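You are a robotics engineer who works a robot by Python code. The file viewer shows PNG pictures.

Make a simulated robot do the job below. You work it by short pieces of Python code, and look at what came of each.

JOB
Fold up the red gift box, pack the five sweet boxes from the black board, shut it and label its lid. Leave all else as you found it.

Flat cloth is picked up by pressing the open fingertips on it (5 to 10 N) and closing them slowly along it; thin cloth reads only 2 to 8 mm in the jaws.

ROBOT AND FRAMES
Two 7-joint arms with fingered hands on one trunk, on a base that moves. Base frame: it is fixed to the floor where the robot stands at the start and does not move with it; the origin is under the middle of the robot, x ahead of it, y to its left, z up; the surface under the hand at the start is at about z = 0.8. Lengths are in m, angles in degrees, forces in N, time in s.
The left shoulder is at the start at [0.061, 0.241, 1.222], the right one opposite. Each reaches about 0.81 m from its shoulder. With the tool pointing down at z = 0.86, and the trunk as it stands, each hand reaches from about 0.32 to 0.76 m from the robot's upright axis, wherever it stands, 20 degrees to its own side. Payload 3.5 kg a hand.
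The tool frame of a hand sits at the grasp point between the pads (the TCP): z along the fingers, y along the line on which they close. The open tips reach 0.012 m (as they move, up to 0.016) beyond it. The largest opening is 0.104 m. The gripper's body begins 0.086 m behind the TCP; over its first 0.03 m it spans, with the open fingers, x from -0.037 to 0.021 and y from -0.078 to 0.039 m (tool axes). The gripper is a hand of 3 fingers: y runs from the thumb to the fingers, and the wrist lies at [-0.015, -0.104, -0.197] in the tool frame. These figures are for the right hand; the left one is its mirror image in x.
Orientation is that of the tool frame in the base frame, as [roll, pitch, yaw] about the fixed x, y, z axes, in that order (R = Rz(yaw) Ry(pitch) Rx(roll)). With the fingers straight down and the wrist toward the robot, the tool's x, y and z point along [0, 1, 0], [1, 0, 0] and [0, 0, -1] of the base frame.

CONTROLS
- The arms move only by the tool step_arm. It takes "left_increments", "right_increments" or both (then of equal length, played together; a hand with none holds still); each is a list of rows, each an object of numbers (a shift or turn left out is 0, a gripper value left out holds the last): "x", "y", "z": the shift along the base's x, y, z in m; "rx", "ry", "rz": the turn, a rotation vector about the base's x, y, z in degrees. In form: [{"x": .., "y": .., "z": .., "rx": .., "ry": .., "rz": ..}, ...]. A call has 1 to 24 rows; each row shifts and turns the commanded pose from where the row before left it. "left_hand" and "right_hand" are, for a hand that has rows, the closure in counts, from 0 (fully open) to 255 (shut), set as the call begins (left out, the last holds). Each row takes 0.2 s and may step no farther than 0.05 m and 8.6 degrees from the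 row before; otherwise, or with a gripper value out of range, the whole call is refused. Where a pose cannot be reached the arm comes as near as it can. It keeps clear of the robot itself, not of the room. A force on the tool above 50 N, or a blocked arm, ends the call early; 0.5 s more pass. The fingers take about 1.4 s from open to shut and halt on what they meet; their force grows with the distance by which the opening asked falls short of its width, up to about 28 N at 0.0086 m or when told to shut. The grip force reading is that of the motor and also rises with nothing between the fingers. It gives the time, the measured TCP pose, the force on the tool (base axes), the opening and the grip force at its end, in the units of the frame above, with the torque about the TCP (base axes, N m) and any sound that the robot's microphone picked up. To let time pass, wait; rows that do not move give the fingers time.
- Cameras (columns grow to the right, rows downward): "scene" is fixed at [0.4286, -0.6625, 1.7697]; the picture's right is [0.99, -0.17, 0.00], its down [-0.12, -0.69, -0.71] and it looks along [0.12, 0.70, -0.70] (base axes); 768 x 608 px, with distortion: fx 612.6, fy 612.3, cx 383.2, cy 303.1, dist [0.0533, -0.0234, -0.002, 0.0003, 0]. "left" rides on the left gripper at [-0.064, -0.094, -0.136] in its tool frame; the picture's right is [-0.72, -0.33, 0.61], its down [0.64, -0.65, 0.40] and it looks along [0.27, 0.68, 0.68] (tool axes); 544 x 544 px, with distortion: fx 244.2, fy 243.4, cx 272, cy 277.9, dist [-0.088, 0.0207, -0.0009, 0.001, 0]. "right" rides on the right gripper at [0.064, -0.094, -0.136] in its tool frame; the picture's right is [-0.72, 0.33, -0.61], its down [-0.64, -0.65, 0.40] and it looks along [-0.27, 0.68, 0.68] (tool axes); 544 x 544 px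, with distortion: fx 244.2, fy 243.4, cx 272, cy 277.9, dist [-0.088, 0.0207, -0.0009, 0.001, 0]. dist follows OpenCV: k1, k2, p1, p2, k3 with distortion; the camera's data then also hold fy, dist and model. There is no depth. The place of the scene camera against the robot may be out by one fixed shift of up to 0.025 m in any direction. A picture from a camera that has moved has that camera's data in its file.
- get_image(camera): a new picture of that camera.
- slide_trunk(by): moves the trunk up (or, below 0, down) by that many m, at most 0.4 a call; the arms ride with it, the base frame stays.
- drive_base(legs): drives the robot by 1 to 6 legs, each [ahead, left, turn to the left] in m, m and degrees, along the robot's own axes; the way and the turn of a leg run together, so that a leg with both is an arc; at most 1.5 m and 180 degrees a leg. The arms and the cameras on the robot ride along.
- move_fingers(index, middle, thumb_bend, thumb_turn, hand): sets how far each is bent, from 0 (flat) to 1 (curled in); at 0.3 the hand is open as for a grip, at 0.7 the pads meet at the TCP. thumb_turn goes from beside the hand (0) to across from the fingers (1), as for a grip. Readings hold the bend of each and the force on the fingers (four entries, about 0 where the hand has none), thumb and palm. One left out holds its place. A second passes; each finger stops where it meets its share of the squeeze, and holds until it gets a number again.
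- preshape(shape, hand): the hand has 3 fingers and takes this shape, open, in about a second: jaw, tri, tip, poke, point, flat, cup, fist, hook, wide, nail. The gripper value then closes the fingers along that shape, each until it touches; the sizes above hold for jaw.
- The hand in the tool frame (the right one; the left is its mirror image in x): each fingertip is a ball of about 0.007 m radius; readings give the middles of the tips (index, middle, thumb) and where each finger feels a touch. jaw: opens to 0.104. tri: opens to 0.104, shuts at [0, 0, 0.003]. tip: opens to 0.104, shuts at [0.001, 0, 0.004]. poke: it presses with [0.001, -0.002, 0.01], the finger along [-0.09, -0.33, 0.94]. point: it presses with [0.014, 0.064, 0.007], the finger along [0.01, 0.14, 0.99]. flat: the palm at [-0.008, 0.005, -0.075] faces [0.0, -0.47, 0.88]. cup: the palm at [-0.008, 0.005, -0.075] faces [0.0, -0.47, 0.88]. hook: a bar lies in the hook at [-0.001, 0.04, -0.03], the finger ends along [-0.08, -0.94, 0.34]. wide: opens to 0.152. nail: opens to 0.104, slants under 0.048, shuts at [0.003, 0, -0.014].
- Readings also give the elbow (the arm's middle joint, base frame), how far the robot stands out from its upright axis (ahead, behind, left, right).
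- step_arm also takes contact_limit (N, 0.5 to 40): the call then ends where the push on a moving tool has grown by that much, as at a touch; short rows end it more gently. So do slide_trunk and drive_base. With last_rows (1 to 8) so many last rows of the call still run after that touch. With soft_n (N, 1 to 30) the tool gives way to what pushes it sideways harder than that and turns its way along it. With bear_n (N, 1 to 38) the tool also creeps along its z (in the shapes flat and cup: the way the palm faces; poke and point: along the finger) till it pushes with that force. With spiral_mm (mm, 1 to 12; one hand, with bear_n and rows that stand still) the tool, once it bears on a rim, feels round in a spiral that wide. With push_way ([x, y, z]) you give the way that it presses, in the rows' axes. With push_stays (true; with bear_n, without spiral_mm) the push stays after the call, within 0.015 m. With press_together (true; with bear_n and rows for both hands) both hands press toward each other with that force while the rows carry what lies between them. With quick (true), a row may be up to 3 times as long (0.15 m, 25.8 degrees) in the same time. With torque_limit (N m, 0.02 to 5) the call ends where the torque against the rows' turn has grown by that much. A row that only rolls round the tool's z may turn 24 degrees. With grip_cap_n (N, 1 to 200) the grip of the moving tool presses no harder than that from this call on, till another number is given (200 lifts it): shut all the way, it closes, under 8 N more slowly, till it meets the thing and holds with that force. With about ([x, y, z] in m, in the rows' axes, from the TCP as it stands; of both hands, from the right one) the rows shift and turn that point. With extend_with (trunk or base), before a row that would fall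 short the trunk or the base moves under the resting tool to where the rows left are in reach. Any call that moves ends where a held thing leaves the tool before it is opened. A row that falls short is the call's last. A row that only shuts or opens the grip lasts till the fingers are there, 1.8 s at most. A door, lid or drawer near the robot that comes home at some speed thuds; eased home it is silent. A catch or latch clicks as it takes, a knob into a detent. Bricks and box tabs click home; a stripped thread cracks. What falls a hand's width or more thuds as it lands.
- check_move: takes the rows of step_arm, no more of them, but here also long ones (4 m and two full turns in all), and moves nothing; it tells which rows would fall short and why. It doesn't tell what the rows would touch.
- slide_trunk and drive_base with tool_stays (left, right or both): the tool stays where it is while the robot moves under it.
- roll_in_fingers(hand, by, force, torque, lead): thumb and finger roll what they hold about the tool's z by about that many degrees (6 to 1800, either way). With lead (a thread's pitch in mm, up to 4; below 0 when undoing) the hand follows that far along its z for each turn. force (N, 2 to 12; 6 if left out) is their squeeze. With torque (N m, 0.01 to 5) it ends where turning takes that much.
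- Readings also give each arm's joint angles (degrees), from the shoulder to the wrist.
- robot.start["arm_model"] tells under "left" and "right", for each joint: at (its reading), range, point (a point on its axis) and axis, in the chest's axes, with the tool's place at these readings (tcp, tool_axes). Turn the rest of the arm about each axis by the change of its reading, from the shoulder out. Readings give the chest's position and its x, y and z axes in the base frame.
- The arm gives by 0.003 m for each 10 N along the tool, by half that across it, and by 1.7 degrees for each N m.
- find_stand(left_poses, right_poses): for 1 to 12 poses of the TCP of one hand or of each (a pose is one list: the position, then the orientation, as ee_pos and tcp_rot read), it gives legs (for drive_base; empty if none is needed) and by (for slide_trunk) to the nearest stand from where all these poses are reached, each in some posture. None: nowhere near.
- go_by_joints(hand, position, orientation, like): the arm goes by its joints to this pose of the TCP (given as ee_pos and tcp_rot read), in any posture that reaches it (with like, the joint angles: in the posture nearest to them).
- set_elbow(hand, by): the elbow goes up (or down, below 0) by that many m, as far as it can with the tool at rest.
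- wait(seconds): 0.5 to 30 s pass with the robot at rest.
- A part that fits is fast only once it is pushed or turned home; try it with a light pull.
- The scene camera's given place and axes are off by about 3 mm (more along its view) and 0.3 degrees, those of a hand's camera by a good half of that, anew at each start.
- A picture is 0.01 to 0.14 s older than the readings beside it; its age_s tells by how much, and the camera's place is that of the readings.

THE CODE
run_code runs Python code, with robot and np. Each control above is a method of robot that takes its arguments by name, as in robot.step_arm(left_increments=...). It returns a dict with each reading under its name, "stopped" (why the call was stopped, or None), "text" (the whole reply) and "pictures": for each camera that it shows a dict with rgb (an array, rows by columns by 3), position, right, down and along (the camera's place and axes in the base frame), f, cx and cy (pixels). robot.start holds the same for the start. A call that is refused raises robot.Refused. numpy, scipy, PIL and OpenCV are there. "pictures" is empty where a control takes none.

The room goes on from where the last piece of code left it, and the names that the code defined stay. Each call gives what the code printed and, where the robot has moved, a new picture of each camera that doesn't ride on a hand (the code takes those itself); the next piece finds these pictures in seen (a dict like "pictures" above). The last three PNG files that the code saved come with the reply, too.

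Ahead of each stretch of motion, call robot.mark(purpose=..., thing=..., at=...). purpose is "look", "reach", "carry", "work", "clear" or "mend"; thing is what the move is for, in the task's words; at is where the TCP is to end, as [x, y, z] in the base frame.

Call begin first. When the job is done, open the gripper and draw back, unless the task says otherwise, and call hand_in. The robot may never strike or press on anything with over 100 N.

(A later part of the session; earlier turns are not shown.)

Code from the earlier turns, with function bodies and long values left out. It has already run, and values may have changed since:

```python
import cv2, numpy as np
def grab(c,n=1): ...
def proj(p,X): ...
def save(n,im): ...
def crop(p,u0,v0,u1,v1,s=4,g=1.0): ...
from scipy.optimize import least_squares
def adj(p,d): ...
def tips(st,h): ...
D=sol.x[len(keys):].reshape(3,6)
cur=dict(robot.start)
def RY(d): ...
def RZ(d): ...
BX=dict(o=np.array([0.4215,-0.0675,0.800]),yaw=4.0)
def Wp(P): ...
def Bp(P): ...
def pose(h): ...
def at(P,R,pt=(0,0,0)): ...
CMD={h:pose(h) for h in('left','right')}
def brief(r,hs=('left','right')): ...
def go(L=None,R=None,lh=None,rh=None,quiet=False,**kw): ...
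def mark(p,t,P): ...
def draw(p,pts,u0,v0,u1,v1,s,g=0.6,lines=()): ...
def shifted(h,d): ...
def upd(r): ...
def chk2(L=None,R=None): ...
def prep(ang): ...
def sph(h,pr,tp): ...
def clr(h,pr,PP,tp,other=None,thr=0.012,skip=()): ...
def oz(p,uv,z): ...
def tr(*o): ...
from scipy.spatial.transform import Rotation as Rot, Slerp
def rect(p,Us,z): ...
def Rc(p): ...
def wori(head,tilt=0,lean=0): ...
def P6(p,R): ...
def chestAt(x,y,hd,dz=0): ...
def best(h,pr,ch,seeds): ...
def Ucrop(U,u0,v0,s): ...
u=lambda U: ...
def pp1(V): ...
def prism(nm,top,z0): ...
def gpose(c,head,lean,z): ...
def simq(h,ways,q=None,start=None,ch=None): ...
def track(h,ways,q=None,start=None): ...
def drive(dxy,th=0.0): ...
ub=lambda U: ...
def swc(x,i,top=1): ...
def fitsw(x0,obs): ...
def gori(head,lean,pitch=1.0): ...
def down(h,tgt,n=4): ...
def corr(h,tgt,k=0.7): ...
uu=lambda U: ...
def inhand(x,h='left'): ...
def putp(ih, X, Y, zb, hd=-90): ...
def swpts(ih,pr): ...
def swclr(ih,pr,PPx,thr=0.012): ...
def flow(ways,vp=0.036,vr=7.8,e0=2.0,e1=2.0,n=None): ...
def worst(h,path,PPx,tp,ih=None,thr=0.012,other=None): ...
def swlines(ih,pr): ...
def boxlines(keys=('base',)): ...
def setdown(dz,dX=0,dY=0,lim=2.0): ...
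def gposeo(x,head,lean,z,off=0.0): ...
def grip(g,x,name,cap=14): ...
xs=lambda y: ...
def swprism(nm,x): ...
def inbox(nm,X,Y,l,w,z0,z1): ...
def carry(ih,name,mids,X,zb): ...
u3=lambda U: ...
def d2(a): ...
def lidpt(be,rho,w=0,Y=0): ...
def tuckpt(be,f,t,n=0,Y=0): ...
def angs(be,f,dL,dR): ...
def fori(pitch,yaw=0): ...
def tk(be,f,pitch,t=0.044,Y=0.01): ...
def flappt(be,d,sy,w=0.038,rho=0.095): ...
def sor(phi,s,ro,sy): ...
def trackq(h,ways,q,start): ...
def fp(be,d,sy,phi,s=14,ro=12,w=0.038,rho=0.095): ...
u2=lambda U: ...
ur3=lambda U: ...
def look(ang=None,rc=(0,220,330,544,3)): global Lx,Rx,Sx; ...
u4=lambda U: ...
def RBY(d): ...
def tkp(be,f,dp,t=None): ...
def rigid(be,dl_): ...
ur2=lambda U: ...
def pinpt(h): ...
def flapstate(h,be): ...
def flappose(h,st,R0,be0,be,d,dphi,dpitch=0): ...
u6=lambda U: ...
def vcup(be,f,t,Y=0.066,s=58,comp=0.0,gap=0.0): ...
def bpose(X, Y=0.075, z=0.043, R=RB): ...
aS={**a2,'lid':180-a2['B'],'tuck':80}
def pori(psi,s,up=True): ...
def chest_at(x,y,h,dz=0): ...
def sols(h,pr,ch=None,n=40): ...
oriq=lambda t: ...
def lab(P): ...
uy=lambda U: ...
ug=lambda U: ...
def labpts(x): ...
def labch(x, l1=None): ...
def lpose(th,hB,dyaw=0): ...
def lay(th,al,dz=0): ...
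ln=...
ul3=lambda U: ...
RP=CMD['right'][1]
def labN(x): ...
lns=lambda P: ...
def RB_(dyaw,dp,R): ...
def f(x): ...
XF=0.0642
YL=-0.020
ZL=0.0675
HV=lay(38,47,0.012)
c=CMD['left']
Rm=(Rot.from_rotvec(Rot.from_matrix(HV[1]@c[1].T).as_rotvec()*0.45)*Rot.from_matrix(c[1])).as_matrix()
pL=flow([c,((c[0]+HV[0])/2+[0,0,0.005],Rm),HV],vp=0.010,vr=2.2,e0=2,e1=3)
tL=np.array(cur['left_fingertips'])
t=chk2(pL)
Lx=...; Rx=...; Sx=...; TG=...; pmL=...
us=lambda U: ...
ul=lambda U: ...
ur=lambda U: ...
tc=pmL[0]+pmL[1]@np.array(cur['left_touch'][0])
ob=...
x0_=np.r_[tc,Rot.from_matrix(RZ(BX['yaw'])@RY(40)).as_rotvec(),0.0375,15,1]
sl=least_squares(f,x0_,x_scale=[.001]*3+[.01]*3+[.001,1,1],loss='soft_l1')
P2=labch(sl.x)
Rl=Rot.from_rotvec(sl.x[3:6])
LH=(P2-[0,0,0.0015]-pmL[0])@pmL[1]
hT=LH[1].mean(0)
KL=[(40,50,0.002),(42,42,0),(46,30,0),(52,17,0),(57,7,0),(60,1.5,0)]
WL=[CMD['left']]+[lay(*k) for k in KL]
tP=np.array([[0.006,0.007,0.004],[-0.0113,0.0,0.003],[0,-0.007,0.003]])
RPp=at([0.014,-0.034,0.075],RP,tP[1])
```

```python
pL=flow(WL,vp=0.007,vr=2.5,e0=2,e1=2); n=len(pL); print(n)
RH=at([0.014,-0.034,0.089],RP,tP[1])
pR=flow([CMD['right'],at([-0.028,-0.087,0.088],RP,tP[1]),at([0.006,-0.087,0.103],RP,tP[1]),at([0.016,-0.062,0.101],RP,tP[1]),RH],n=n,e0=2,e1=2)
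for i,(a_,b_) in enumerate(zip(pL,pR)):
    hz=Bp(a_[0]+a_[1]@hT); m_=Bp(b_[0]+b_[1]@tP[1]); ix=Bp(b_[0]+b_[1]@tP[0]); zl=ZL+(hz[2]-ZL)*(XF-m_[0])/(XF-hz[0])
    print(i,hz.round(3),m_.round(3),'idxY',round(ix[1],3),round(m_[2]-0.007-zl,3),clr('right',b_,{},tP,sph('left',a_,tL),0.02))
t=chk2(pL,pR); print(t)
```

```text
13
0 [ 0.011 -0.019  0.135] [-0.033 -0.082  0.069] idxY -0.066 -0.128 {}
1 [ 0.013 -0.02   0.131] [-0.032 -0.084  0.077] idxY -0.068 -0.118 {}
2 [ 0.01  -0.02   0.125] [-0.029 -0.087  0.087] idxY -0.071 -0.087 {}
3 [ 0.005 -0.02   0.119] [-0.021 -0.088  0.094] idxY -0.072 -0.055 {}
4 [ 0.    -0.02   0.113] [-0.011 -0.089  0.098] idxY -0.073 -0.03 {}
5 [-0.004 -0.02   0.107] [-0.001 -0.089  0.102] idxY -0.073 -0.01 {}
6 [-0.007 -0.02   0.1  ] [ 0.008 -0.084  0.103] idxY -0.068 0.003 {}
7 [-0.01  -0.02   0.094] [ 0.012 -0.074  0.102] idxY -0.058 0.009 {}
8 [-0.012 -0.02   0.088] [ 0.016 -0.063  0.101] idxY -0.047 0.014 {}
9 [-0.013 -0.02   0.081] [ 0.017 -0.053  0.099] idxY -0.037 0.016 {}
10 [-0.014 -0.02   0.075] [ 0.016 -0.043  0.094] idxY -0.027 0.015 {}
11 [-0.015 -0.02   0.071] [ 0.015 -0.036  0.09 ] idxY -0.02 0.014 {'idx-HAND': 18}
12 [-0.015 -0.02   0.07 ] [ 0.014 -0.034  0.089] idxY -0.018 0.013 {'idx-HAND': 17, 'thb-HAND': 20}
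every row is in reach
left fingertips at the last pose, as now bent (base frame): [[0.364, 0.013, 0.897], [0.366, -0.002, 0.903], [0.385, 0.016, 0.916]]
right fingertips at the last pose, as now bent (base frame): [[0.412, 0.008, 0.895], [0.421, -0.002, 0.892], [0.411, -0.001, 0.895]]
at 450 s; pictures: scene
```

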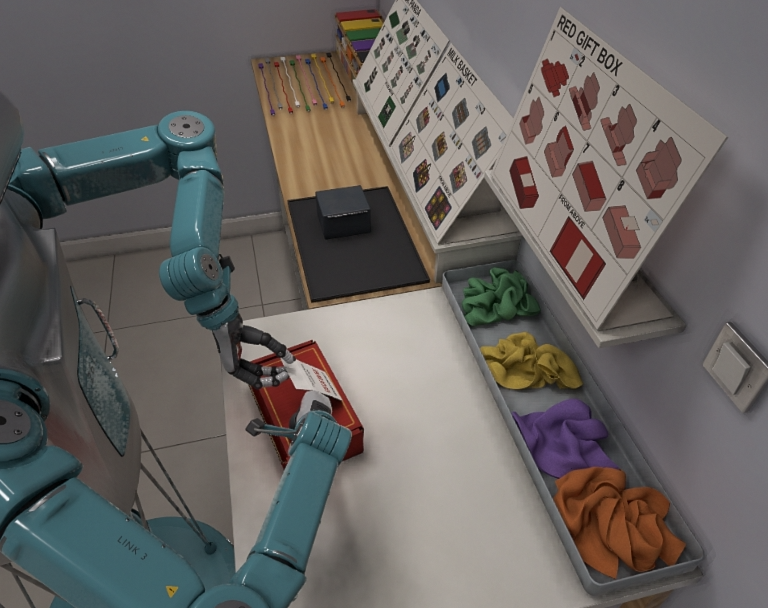

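```python
pR=flow([CMD['right'],at([-0.028,-0.092,0.088],RP,tP[1]),at([0.006,-0.092,0.104],RP,tP[1]),at([0.017,-0.064,0.103],RP,tP[1]),RH],n=n,e0=2,e1=2)
mark('mend','label, laid on the lid again',WL[-1][0])
r=go(L=pL,R=pR); print(cur['left_touch'])
Sx=adj(grab('scene',2),D[2]); Lx=adj(grab('left',2),D[0]); Rx=adj(grab('right',2),D[1])
save('l.png',draw(Lx,[],150,150,500,500,3,0.8,ln(TG))); save('r.png',draw(Rx,[],30,130,360,460,3,0.8,ln(TG)))
```

```text
left joints allow a turn about the tool's z of: [110.0, -100.0] | right joints allow a turn about the tool's z of: [190.0, -110.0]
L B [-0.03   -0.0112  0.1101] rot [-142.2, -20.6, -84.1] F [-0.2, 0.5, 0.4] w 0.0124 gf 0.0 ff [0.5, 0.1, 0.1, 0.0, 0.1, 0.1] q [  90   19 -103  111 -102   58   88]
   tipsB [[-0.0382, -0.0084, 0.0971], [-0.0401, -0.0241, 0.1037], [-0.0167, -0.0106, 0.1157]] bend [0.66, 0.66, 0.65, 1.0] cmd-meas [-0.0004  0.0025 -0.0012]
R B [ 0.008  -0.0288  0.0962] rot [-179.6, -28.0, 151.9] F [0.7, -0.7, 0.4] w 0.0001 gf 15.6 ff [0.0, 0.0, 0.0, 0.0, 0.0, 0.1] q [ 63  40 -75 100  87 -47   8]
   tipsB [[0.0079, -0.0239, 0.0933], [0.014, -0.0351, 0.0895], [0.0037, -0.0326, 0.094]] bend [0.7, 0.72, 0.7, 1.0] cmd-meas [-0.0004  0.0007  0.0007]
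[[-0.0069, 0.0068, 0.0029], None, None]
at 453 s; pictures: scene, l.png, r.png
```

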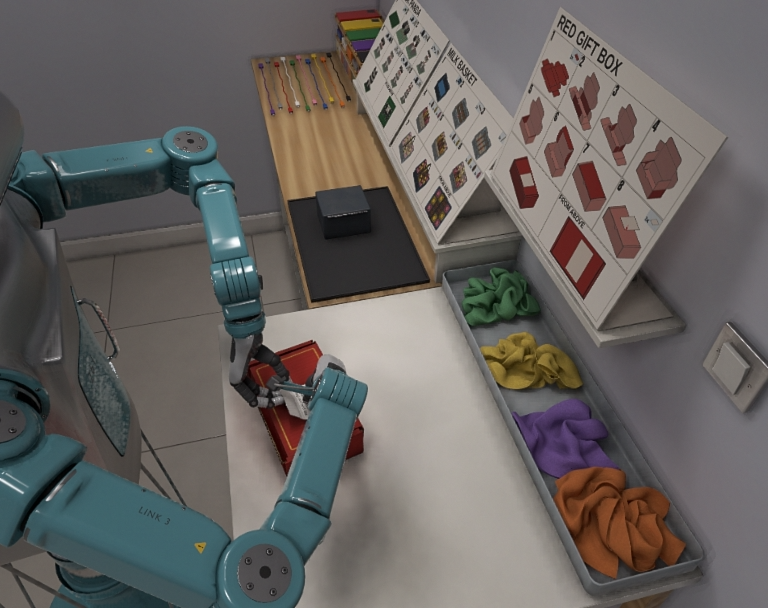

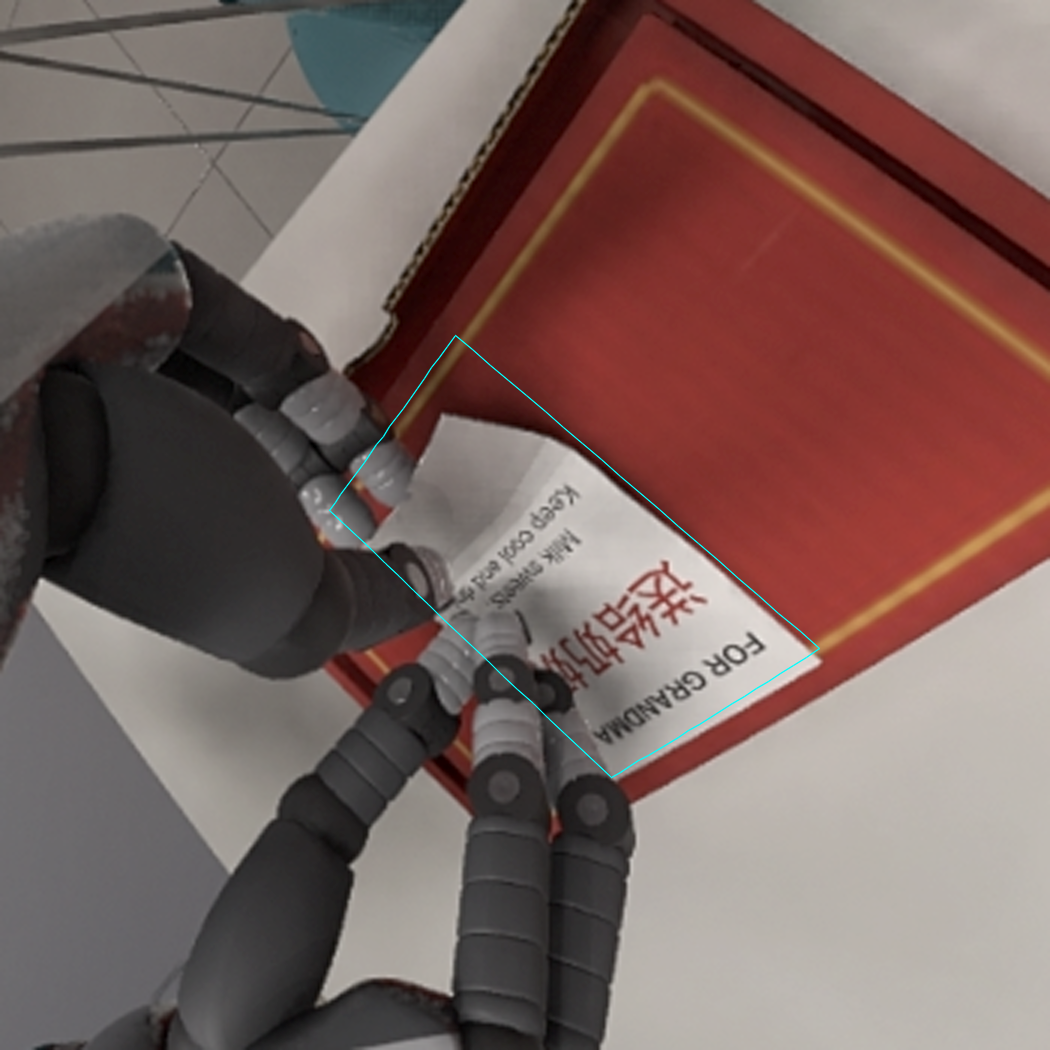

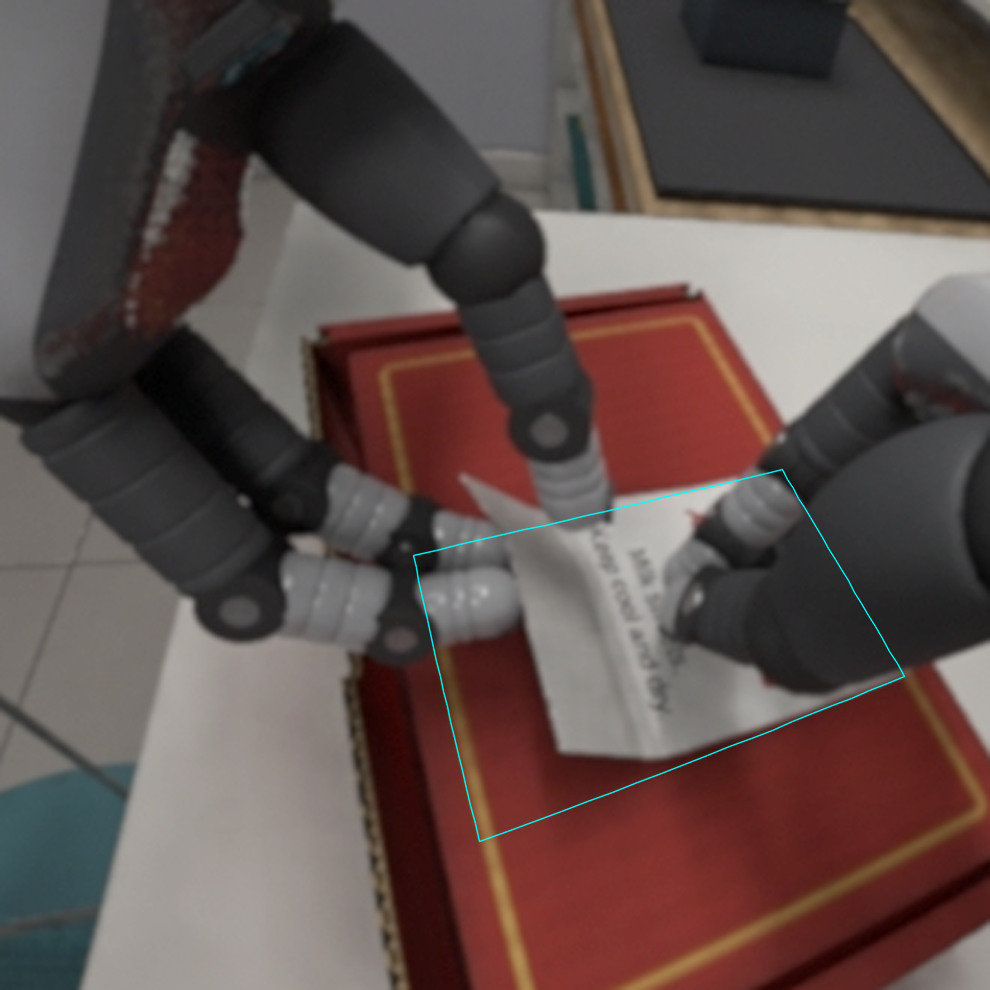

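```python
P1=at([0.012,-0.030,0.0665],RP,tP[1])
mark('work','label, pressed onto the lid',P1[0])
r=go(R=flow([CMD['right'],P1],vp=0.006,e0=1.5,e1=3)); brief(r,['left']); print(cur['left_touch'],cur['right_touch'])
Lx=adj(grab('left',2),D[0]); Rx=adj(grab('right',2),D[1])
save('l.png',draw(Lx,[],220,230,460,440,4,0.8,ln(TG))); save('r.png',draw(Rx,tips(cur,'left'),120,230,360,430,4,0.8,ln(TG)))
```

```text
right joints allow a turn about the tool's z of: [190.0, -100.0]
R B [ 0.0071 -0.0247  0.0785] rot [-180.0, -27.8, 152.2] F [2.0, -0.4, 9.8] w 0.0001 gf 16.1 ff [0.1, 15.8, 0.0, 0.0, 0.1, 0.0] q [ 61  39 -75  98  86 -46   6]
   tipsB [[0.007, -0.0198, 0.0756], [0.0124, -0.0332, 0.0731], [0.0028, -0.0284, 0.0763]] bend [0.7, 0.73, 0.7, 1.0] cmd-meas [-0.0014  0.0003 -0.0041]
right joints allow a turn about the tool's z of: [190.0, -100.0]
L B [-0.0304 -0.0111  0.1103] rot [-142.1, -20.5, -84.1] F [0.7, -0.7, 0.3] w 0.012 gf 0.0 ff [0.1, 0.1, 0.0, 0.1, 0.0, 0.1] q [  90   18 -103  111 -102   58   88]
   tipsB [[-0.0367, -0.0082, 0.098], [-0.0405, -0.024, 0.1039], [-0.0171, -0.0106, 0.1159]] bend [0.66, 0.65, 0.65, 1.0] cmd-meas [-0.      0.0026 -0.0014]
Traceback (most recent call last):
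  File "code298", line 3, in <module>
    r=go(R=flow([CMD['right'],P1],vp=0.006,e0=1.5,e1=3)); brief(r,['left']); print(cur['left_touch'],cur['right_touch'])
                                                                                   ~~~^^^^^^^^^^^^^^
KeyError: 'left_touch'
at 455 s; pictures: scene
```

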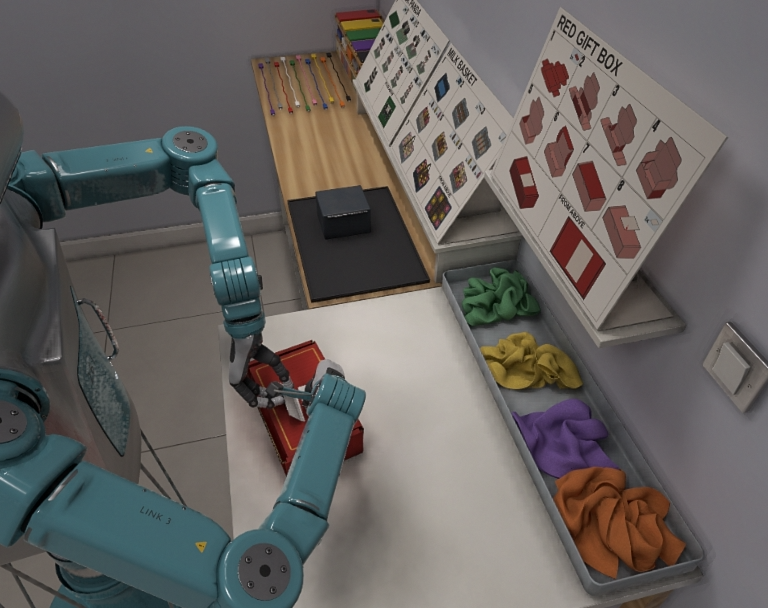

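```python
Lx=adj(grab('left',2),D[0]); Rx=adj(grab('right',3),D[1])
save('l.png',draw(Lx,[],220,230,460,440,4,0.8,ln(TG))); save('r.png',draw(Rx,tips(cur,'left'),120,230,360,430,5,0.8,ln(TG)))
```

```text
at 455 s; pictures: l.png, r.png
```

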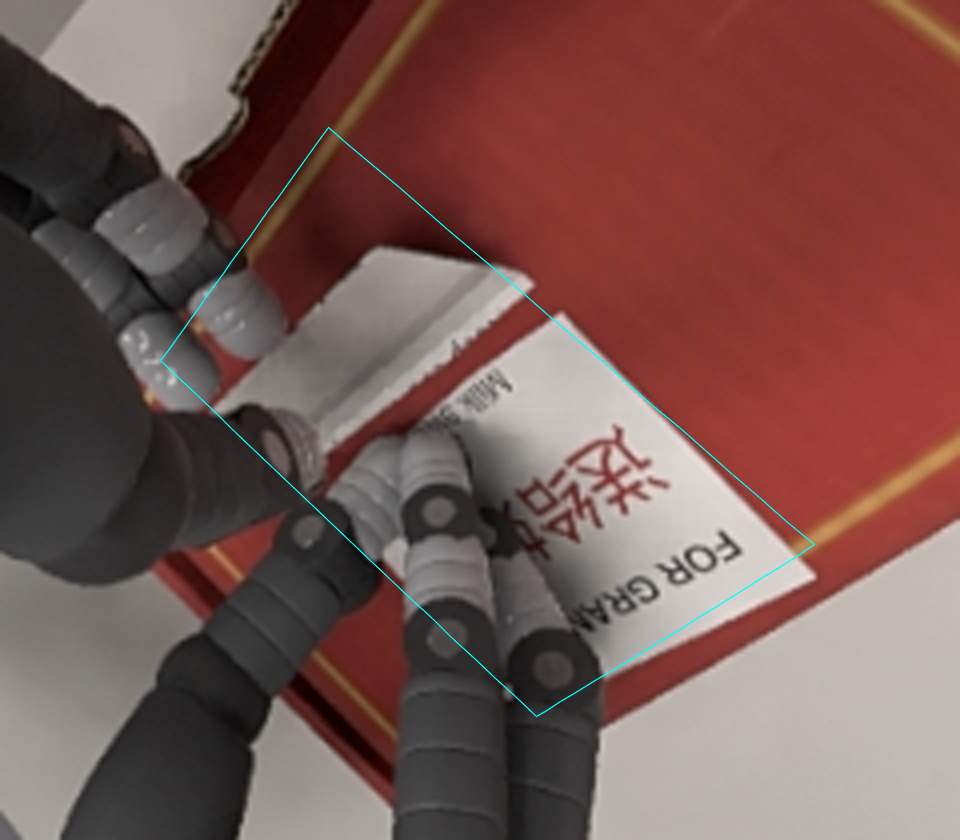

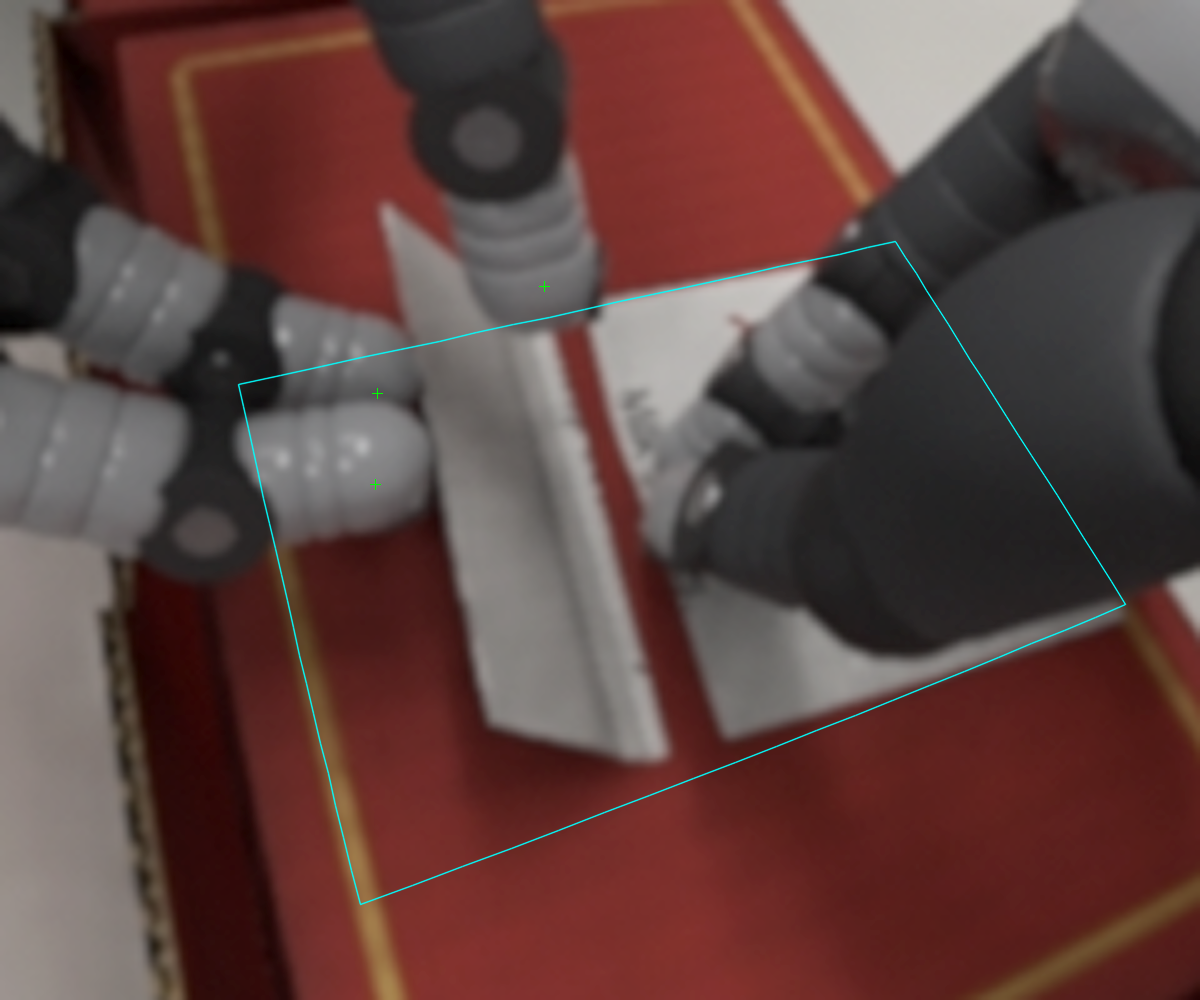

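```python
c=CMD['left']; P1=shifted('left',[-0.030,0,-0.006])
print(clr('left',P1,prep(aS),tL,None,0.02))
mark('clear','label, finger peeled off its tab',P1[0])
r=go(L=flow([c,P1],vp=0.004,e0=1,e1=1),contact_limit=4); brief(r,['right']); print(cur.get('left_touch'),cur['left_wrist_torque'])
Lx=adj(grab('left',2),D[0]); Rx=adj(grab('right',3),D[1])
save('l.png',draw(Lx,[],220,230,500,480,4,0.8,ln(TG))); save('r.png',draw(Rx,tips(cur,'left'),80,230,360,430,4,0.8,ln(TG)))
```

```text
{'idx-F': 19, 'idx-lid': 19, 'idx-tuck': 19}
left joints allow a turn about the tool's z of: [90.0, -130.0]
L B [-0.0593 -0.0095  0.1033] rot [-142.1, -20.5, -84.1] F [-0.5, -0.4, 0.0] w 0.012 gf 0.1 ff [0.0, 0.1, 0.0, 0.0, 0.1, 0.0] q [  88   18 -104  116 -107   59   94]
   tipsB [[-0.0655, -0.0065, 0.091], [-0.0694, -0.0224, 0.0969], [-0.0459, -0.0089, 0.1089]] bend [0.66, 0.65, 0.65, 1.0] cmd-meas [-0.0007  0.0006 -0.0004]
left joints allow a turn about the tool's z of: [90.0, -130.0]
R B [ 0.0071 -0.0246  0.0784] rot [-180.0, -27.8, 152.2] F [0.7, -0.3, 8.6] w 0.0001 gf 15.7 ff [0.1, 15.6, 0.1, 0.0, 0.1, 0.0] q [ 61  39 -75  98  86 -46   6]
   tipsB [[0.007, -0.0197, 0.0755], [0.0124, -0.0331, 0.073], [0.0028, -0.0284, 0.0762]] bend [0.7, 0.73, 0.7, 1.0] cmd-meas [-0.0014  0.0002 -0.004 ]
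None [0.04, 0.0, -0.03]
at 457 s; pictures: scene, l.png, r.png
```

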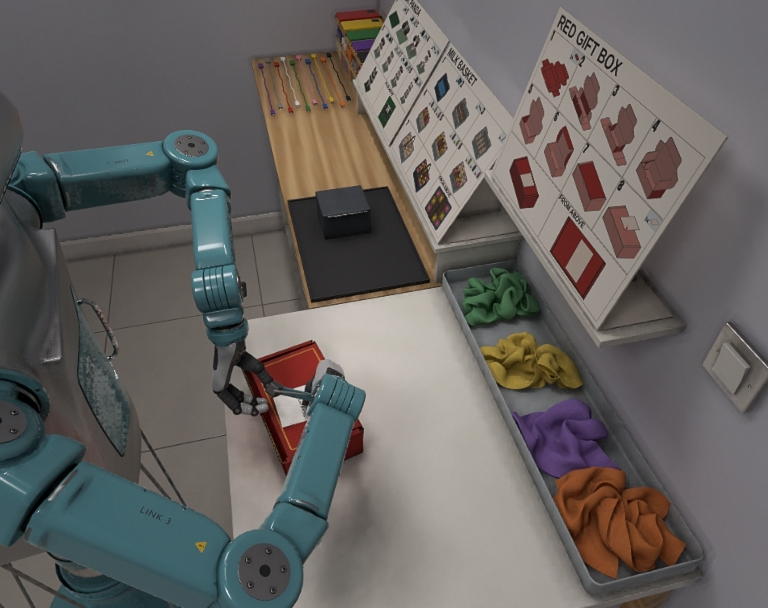

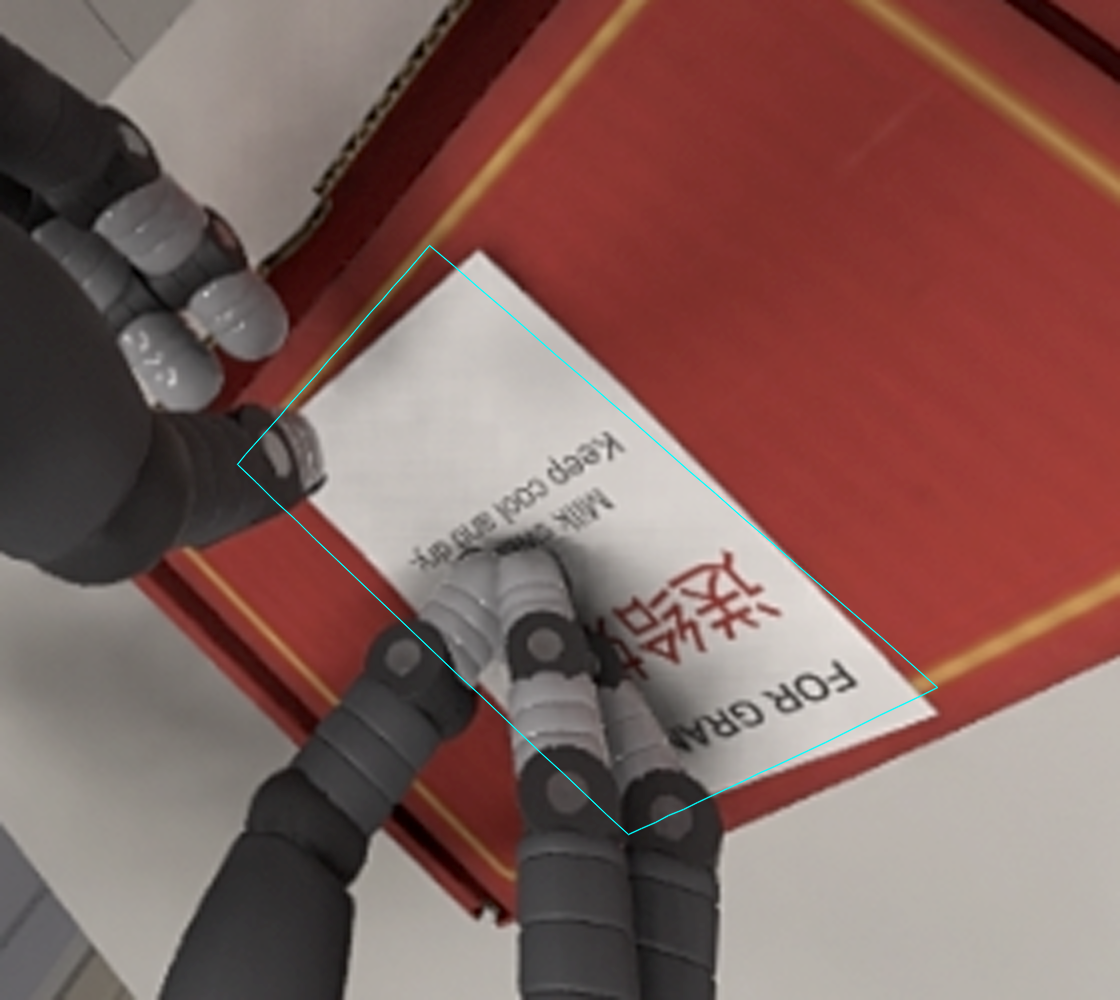

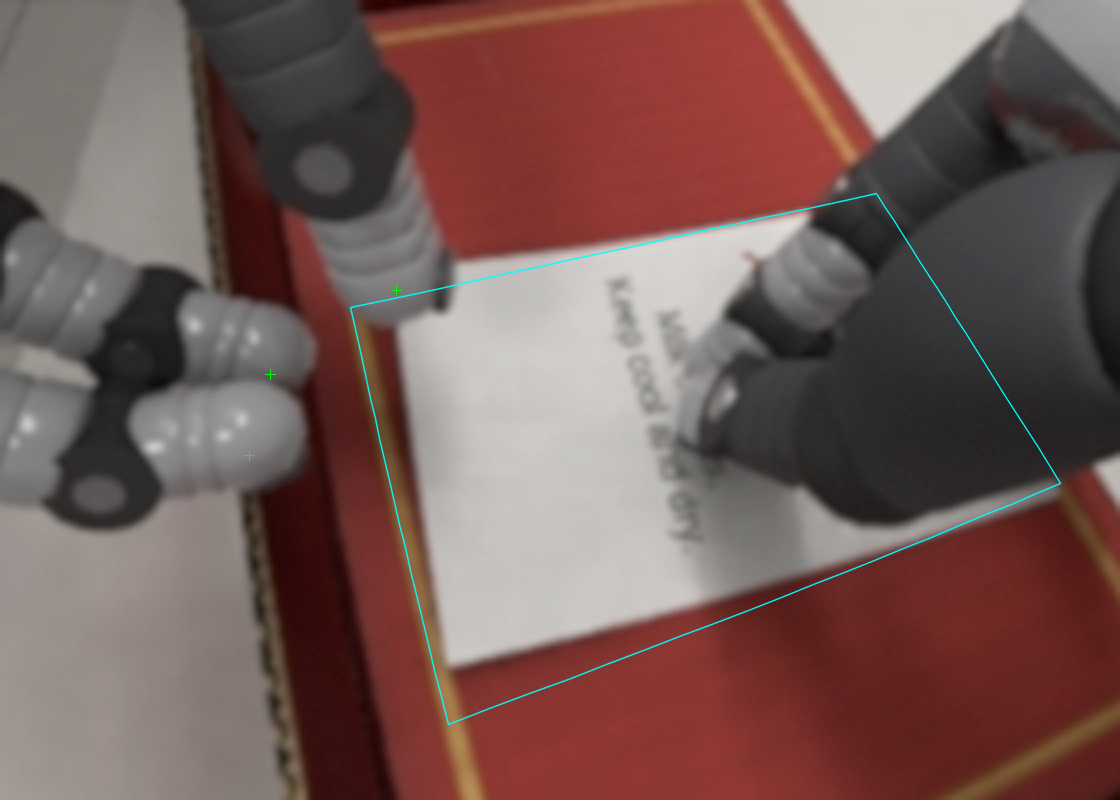

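```python
ul=lambda U:Ucrop(U,220,230,4); ur=lambda U:Ucrop(U,80,230,4)
print([Bp(oz(c_,u_,0.869)).round(4) for c_,u_ in [(Lx,ul((480,250))),(Lx,ul((938,714))),(Rx,ur((450,668))),(Rx,ur((1058,497)))]])
c=CMD['left']; LO=at([0.0,0.19,0.19],RZ(15)@c[1])
pL=flow([c,shifted('left',[-0.002,0.025,0.035]),LO],vp=0.024,vr=4,e0=3,e1=3); n=len(pL); print(n)
RS=at([0.056,-0.022,0.0685],RP,tP[1])
pR=flow([CMD['right'],at([0.03,-0.026,0.068],RP,tP[1]),RS],n=n-2,e0=2,e1=2)
print(worst('left',pL,prep(aS),tL,thr=0.015,other=sph('right',pose('right'),tP)))
t=chk2(pL,pR); print(t)
if 'every row is in reach' in t:
    mark('work','label, rubbed down',RS[0])
    r=go(L=pL,R=pR); print(cur.get('right_touch'))
    Sx=adj(grab('scene',2),D[2]); Lx=adj(grab('left',2),D[0]); Rx=adj(grab('right',2),D[1])
    save('l.png',draw(Lx,[],100,250,450,544,3,0.8,ln(TG))); save('r.png',draw(Rx,tips(cur,'right'),0,200,360,480,3,0.8,ln(TG)))
```

```text
[array([-0.0445,  0.0247,  0.0685]), array([0.0686, 0.0146, 0.0685]), array([-0.0499, -0.0509,  0.0685]), array([ 0.062 , -0.0607,  0.0685])]
13
{}
every row is in reach
left fingertips at the last pose, as now bent (base frame): [[0.339, 0.211, 0.979], [0.344, 0.196, 0.985], [0.358, 0.219, 0.997]]
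right fingertips at the last pose, as now bent (base frame): [[0.449, 0.031, 0.875], [0.458, 0.019, 0.872], [0.449, 0.022, 0.875]]
left joints allow a turn about the tool's z of: [130.0, -70.0] | right joints allow a turn about the tool's z of: [150.0, -60.0]
L B [0.0002 0.1888 0.1919] rot [-142.0, -20.8, -69.1] F [-0.2, -0.4, 0.8] w 0.012 gf 0.0 ff [0.0, 0.0, 0.0, 0.0, 0.0, 0.1] q [100  58 -98 129 -89  64  78]
   tipsB [[-0.0066, 0.19, 0.1795], [-0.0062, 0.1737, 0.1855], [0.0129, 0.1928, 0.1975]] bend [0.66, 0.65, 0.65, 1.0] cmd-meas [-0.0005  0.0011 -0.0019]
R B [ 0.0488 -0.0167  0.0794] rot [-179.6, -27.8, 151.9] F [-2.9, -1.1, 6.5] w 0.0001 gf 15.6 ff [0.0, 13.4, 0.0, 0.0, 0.0, 0.0] q [ 64  32 -74  86  91 -48  -1]
   tipsB [[0.0486, -0.0119, 0.0765], [0.0536, -0.0268, 0.0745], [0.0445, -0.0205, 0.0772]] bend [0.7, 0.74, 0.7, 1.0] cmd-meas [ 0.0008  0.001  -0.003 ]
[None, [-0.0117, -0.0061, 0.0033], None]
at 460 s; pictures: scene, l.png, r.png
```

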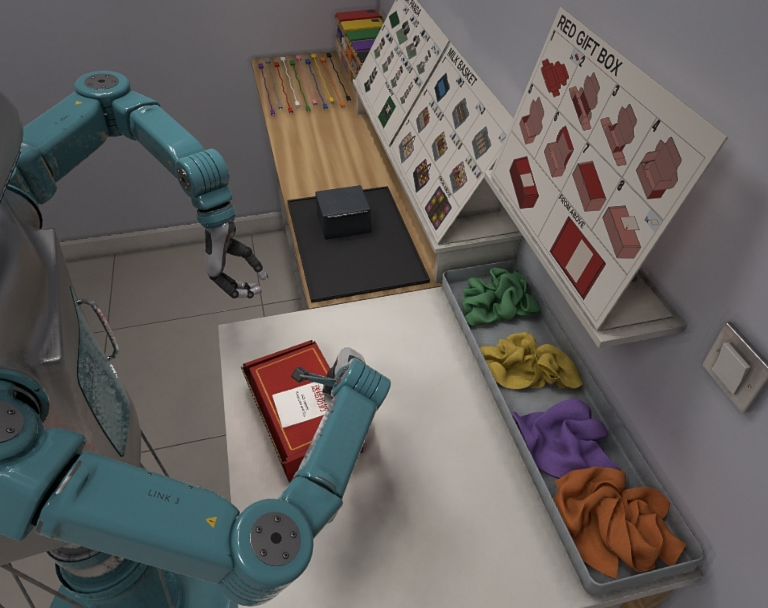

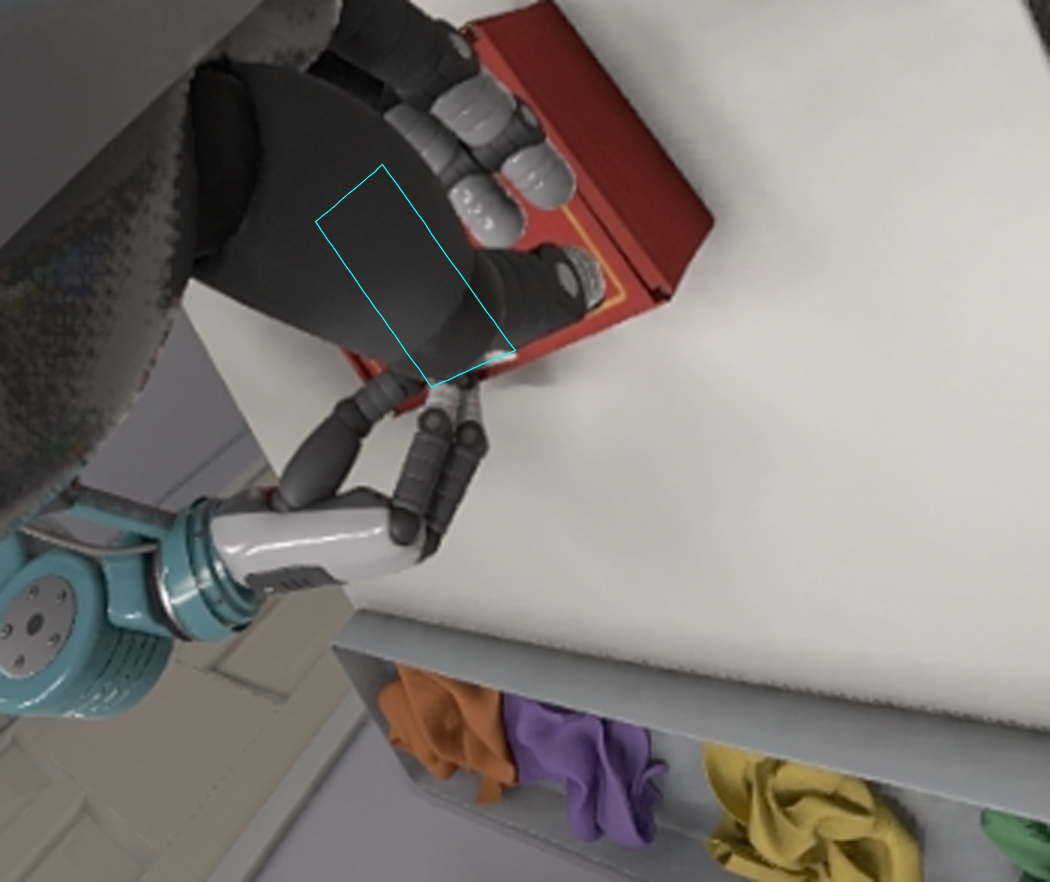

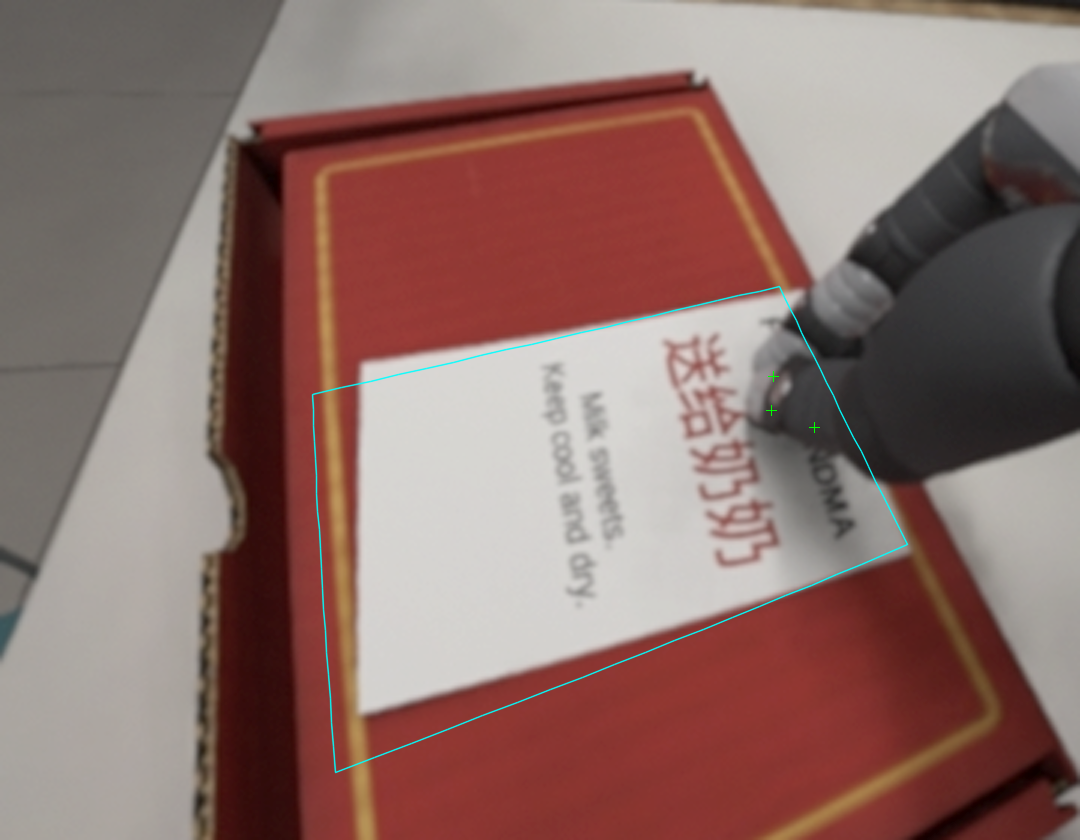

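```python
A_=lambda x,y,z: at([x,y,z],RP,tP[1])
p1=flow([CMD['right'],A_(0.052,-0.024,0.084),A_(0.01,-0.029,0.09),A_(-0.033,-0.032,0.084),A_(-0.036,-0.032,0.067)],vp=0.014,e0=2,e1=3)
p2=flow([p1[-1],A_(-0.035,-0.012,0.067),A_(-0.028,0.003,0.067),A_(0.0,0.002,0.0675),A_(0.054,-0.002,0.0685)],vp=0.0115,e0=2,e1=2)
print(len(p1),len(p2)); print(chk2(R=p1+p2[:24-len(p1)]))
mark('work','label, its blank end pressed down',p1[-1][0])
r=go(R=p1+[p1[-1]]); print(cur.get('right_touch'))
Rx=adj(grab('right',2),D[1]); save('r0.png',draw(Rx,[],150,150,480,480,3,0.8,ln(TG)))
if 4<cur['right_wrist_force'][2]<14:
    mark('work','label, rubbed down',p2[-1][0])
    r=go(R=p2); print(cur.get('right_touch'))
    Rx=adj(grab('right',2),D[1]); save('r.png',draw(Rx,[],0,200,360,520,3,0.8,ln(TG)))
```

```text
12 13
every row is in reach
right fingertips at the last pose, as now bent (base frame): [[0.439, 0.049, 0.875], [0.448, 0.037, 0.872], [0.439, 0.04, 0.875]]
right joints allow a turn about the tool's z of: [160.0, -170.0]
R B [-0.0403 -0.0259  0.0778] rot [-179.8, -27.9, 152.0] F [0.3, 1.0, 5.6] w 0.0001 gf 16.0 ff [0.0, 0.0, 0.0, 0.0, 0.0, 0.0] q [ 59  44 -78 110  78 -43  16]
   tipsB [[-0.0396, -0.0208, 0.0754], [-0.0343, -0.0337, 0.0717], [-0.0447, -0.0297, 0.0756]] bend [0.7, 0.73, 0.7, 1.0] cmd-meas [-0.0017 -0.0006 -0.0029]
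None
right joints allow a turn about the tool's z of: [150.0, -60.0]
R B [0.046  0.004  0.0795] rot [-179.8, -28.1, 152.0] F [-3.9, 0.2, 9.3] w 0.0001 gf 16.2 ff [0.0, 16.4, 0.0, 0.1, 0.0, 0.0] q [ 64  30 -76  86  89 -47   2]
   tipsB [[0.0456, 0.009, 0.0761], [0.0501, -0.0048, 0.0739], [0.0417, 0.0002, 0.0773]] bend [0.7, 0.74, 0.7, 1.0] cmd-meas [ 0.0018  0.0006 -0.0031]
[None, [-0.0118, -0.007, 0.0045], None]
at 465 s; pictures: scene, r0.png, r.png
```

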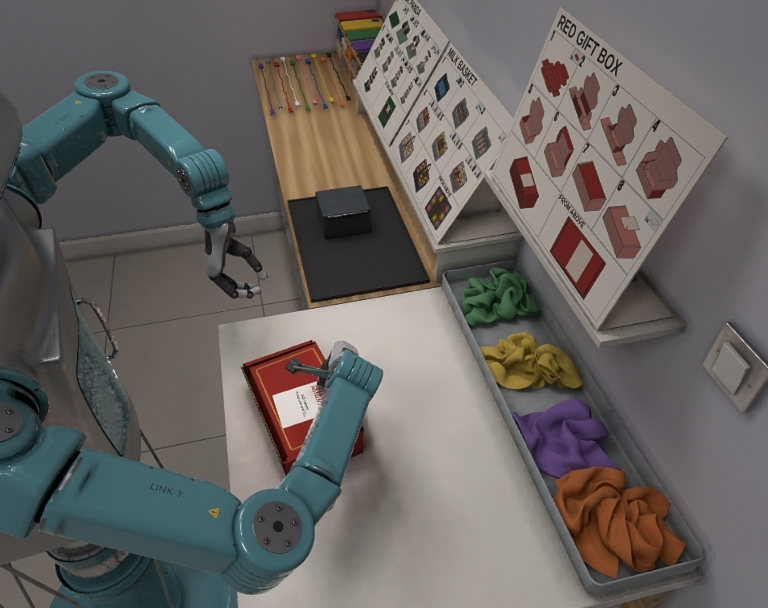

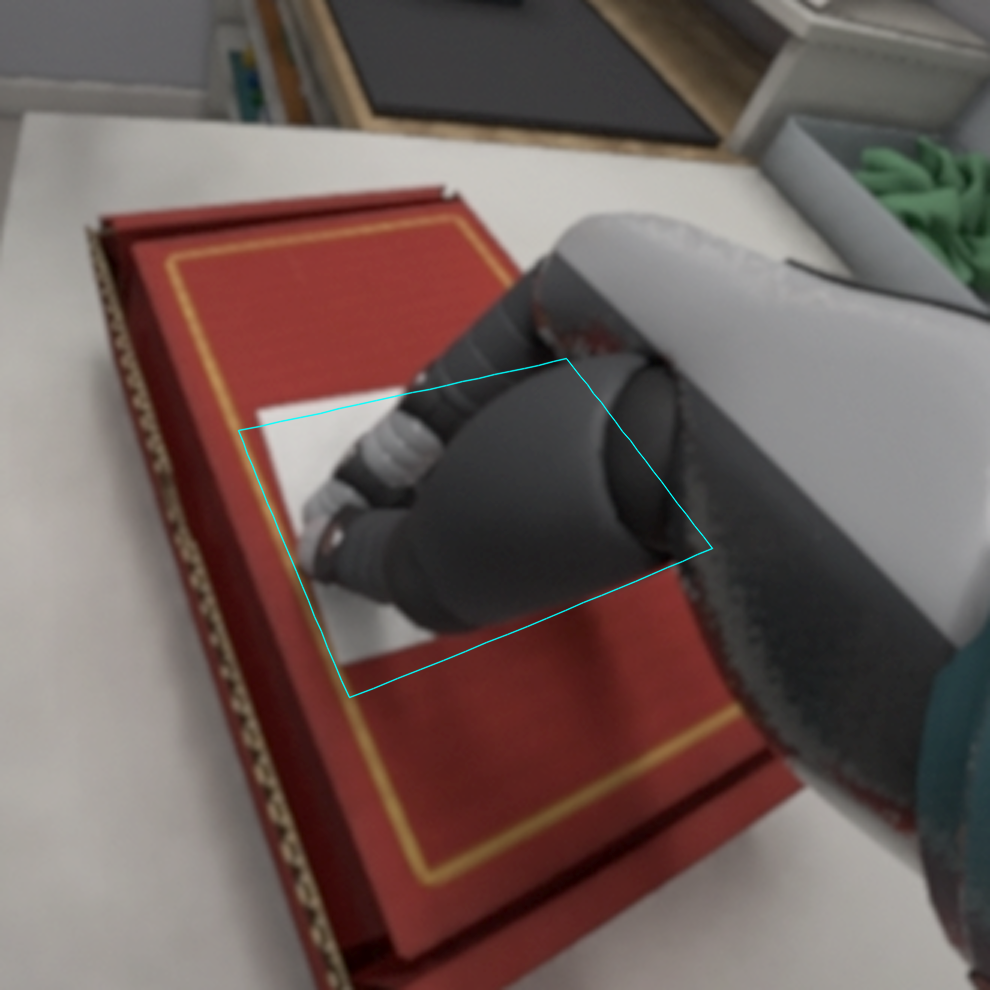

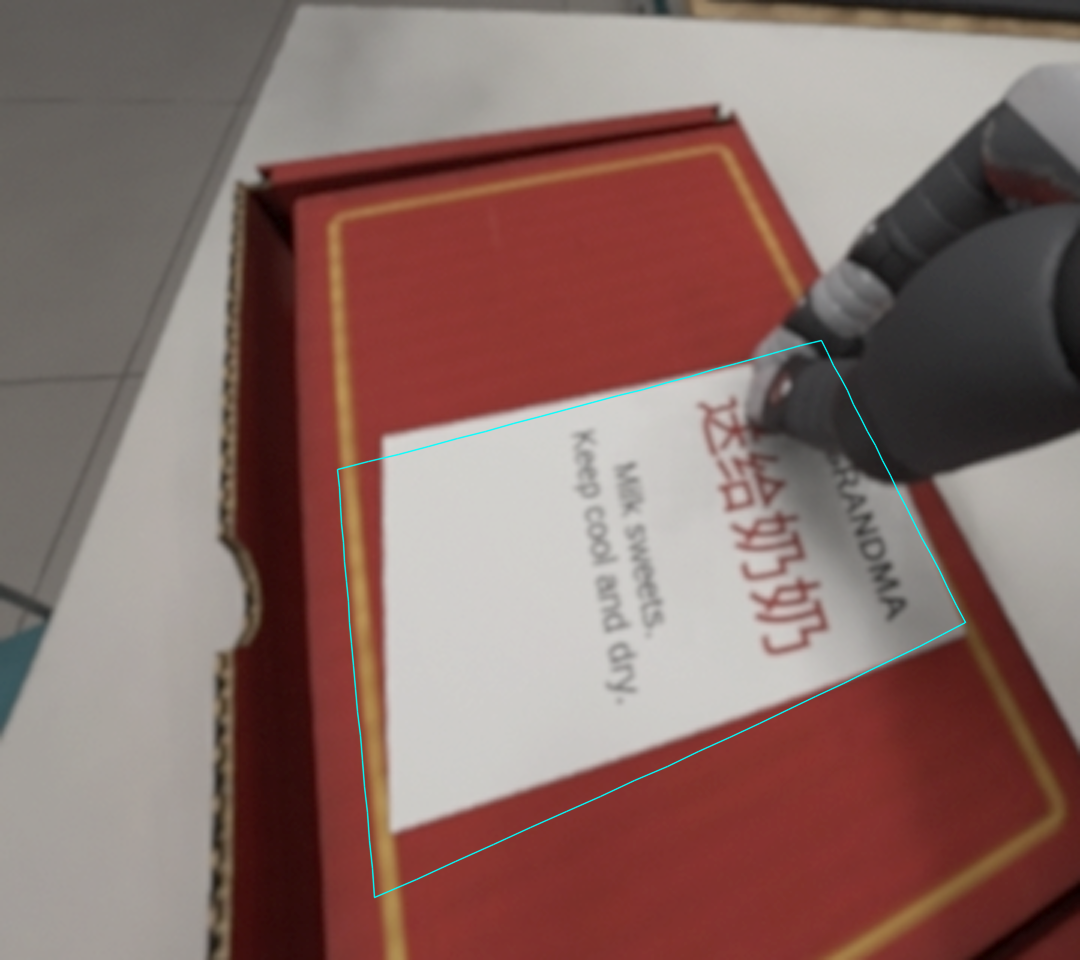

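```python
c=CMD['right']; RE=(np.array([0.43,-0.27,1.02]),RZ(-15)@c[1])
pR=flow([c,(c[0]+[0,-0.002,0.035],c[1]),(np.array([0.44,-0.09,0.985]),RZ(-5)@c[1]),RE],vp=0.03,vr=4,e0=1.2,e1=4); print(len(pR),[round(p[0][2]-c[0][2],3) for p in pR[:4]])
cl=CMD['left']; pL=flow([cl,(cl[0]+[0,0.04,0.02],cl[1])],n=len(pR),e0=3,e1=3)
t=chk2(pL,pR); print(t)
if 'every row is in reach' in t:
    mark('clear','gift box',RE[0])
    r=go(L=pL,R=pR,lh=0,rh=0,grip_cap_n=200)
    r=upd(robot.wait(seconds=4))
    Sx=adj(grab('scene',6),D[2]); Lx=adj(grab('left',3),D[0]); Rx=adj(grab('right',3),D[1])
    save('s.png',crop(Sx,225,325,385,495,6,0.8)); save('l.png',crop(Lx,130,200,430,480,3,0.7)); save('r.png',crop(Rx,60,120,360,400,3,0.7))
```

```text
16 [np.float64(0.012), np.float64(0.039), np.float64(0.061), np.float64(0.075)]
every row is in reach
left fingertips at the last pose, as now bent (base frame): [[0.339, 0.252, 0.999], [0.344, 0.236, 1.005], [0.358, 0.259, 1.017]]
right fingertips at the last pose, as now bent (base frame): [[0.43, -0.266, 1.018], [0.435, -0.281, 1.015], [0.428, -0.275, 1.018]]
left joints allow a turn about the tool's z of: [110.0, -80.0] | right joints allow a turn about the tool's z of: [200.0, -150.0]
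L B [0.0103 0.2292 0.2118] rot [-142.2, -20.8, -69.1] F [0.5, -0.1, -0.1] w 0.1514 gf 0.1 ff [0.0, 0.0, 0.0, 0.1, 0.1, 0.0] q [104  64 -98 127 -82  67  69]
   tipsB [[-0.0631, 0.2147, 0.1722], [-0.061, 0.1979, 0.1777], [0.0656, 0.2561, 0.2708]] bend [0.14, 0.16, 0.0, 1.0] cmd-meas [ 0.0008 -0.0005 -0.0018]
R B [-0.0515 -0.2966  0.2204] rot [-179.8, -27.8, 137.1] F [-0.3, 0.4, 0.7] w 0.0973 gf 0.0 ff [0.0, 0.0, 0.0, 0.1, 0.0, 0.0] q [ 59  89 -59 111 124 -55 -17]
   tipsB [[-0.0062, -0.2614, 0.2206], [0.0023, -0.2722, 0.2113], [-0.1028, -0.3264, 0.2186]] bend [0.31, 0.3, 0.34, 0.97] cmd-meas [-0.0001  0.     -0.0009]
at 474 s; pictures: scene, s.png, l.png, r.png
```

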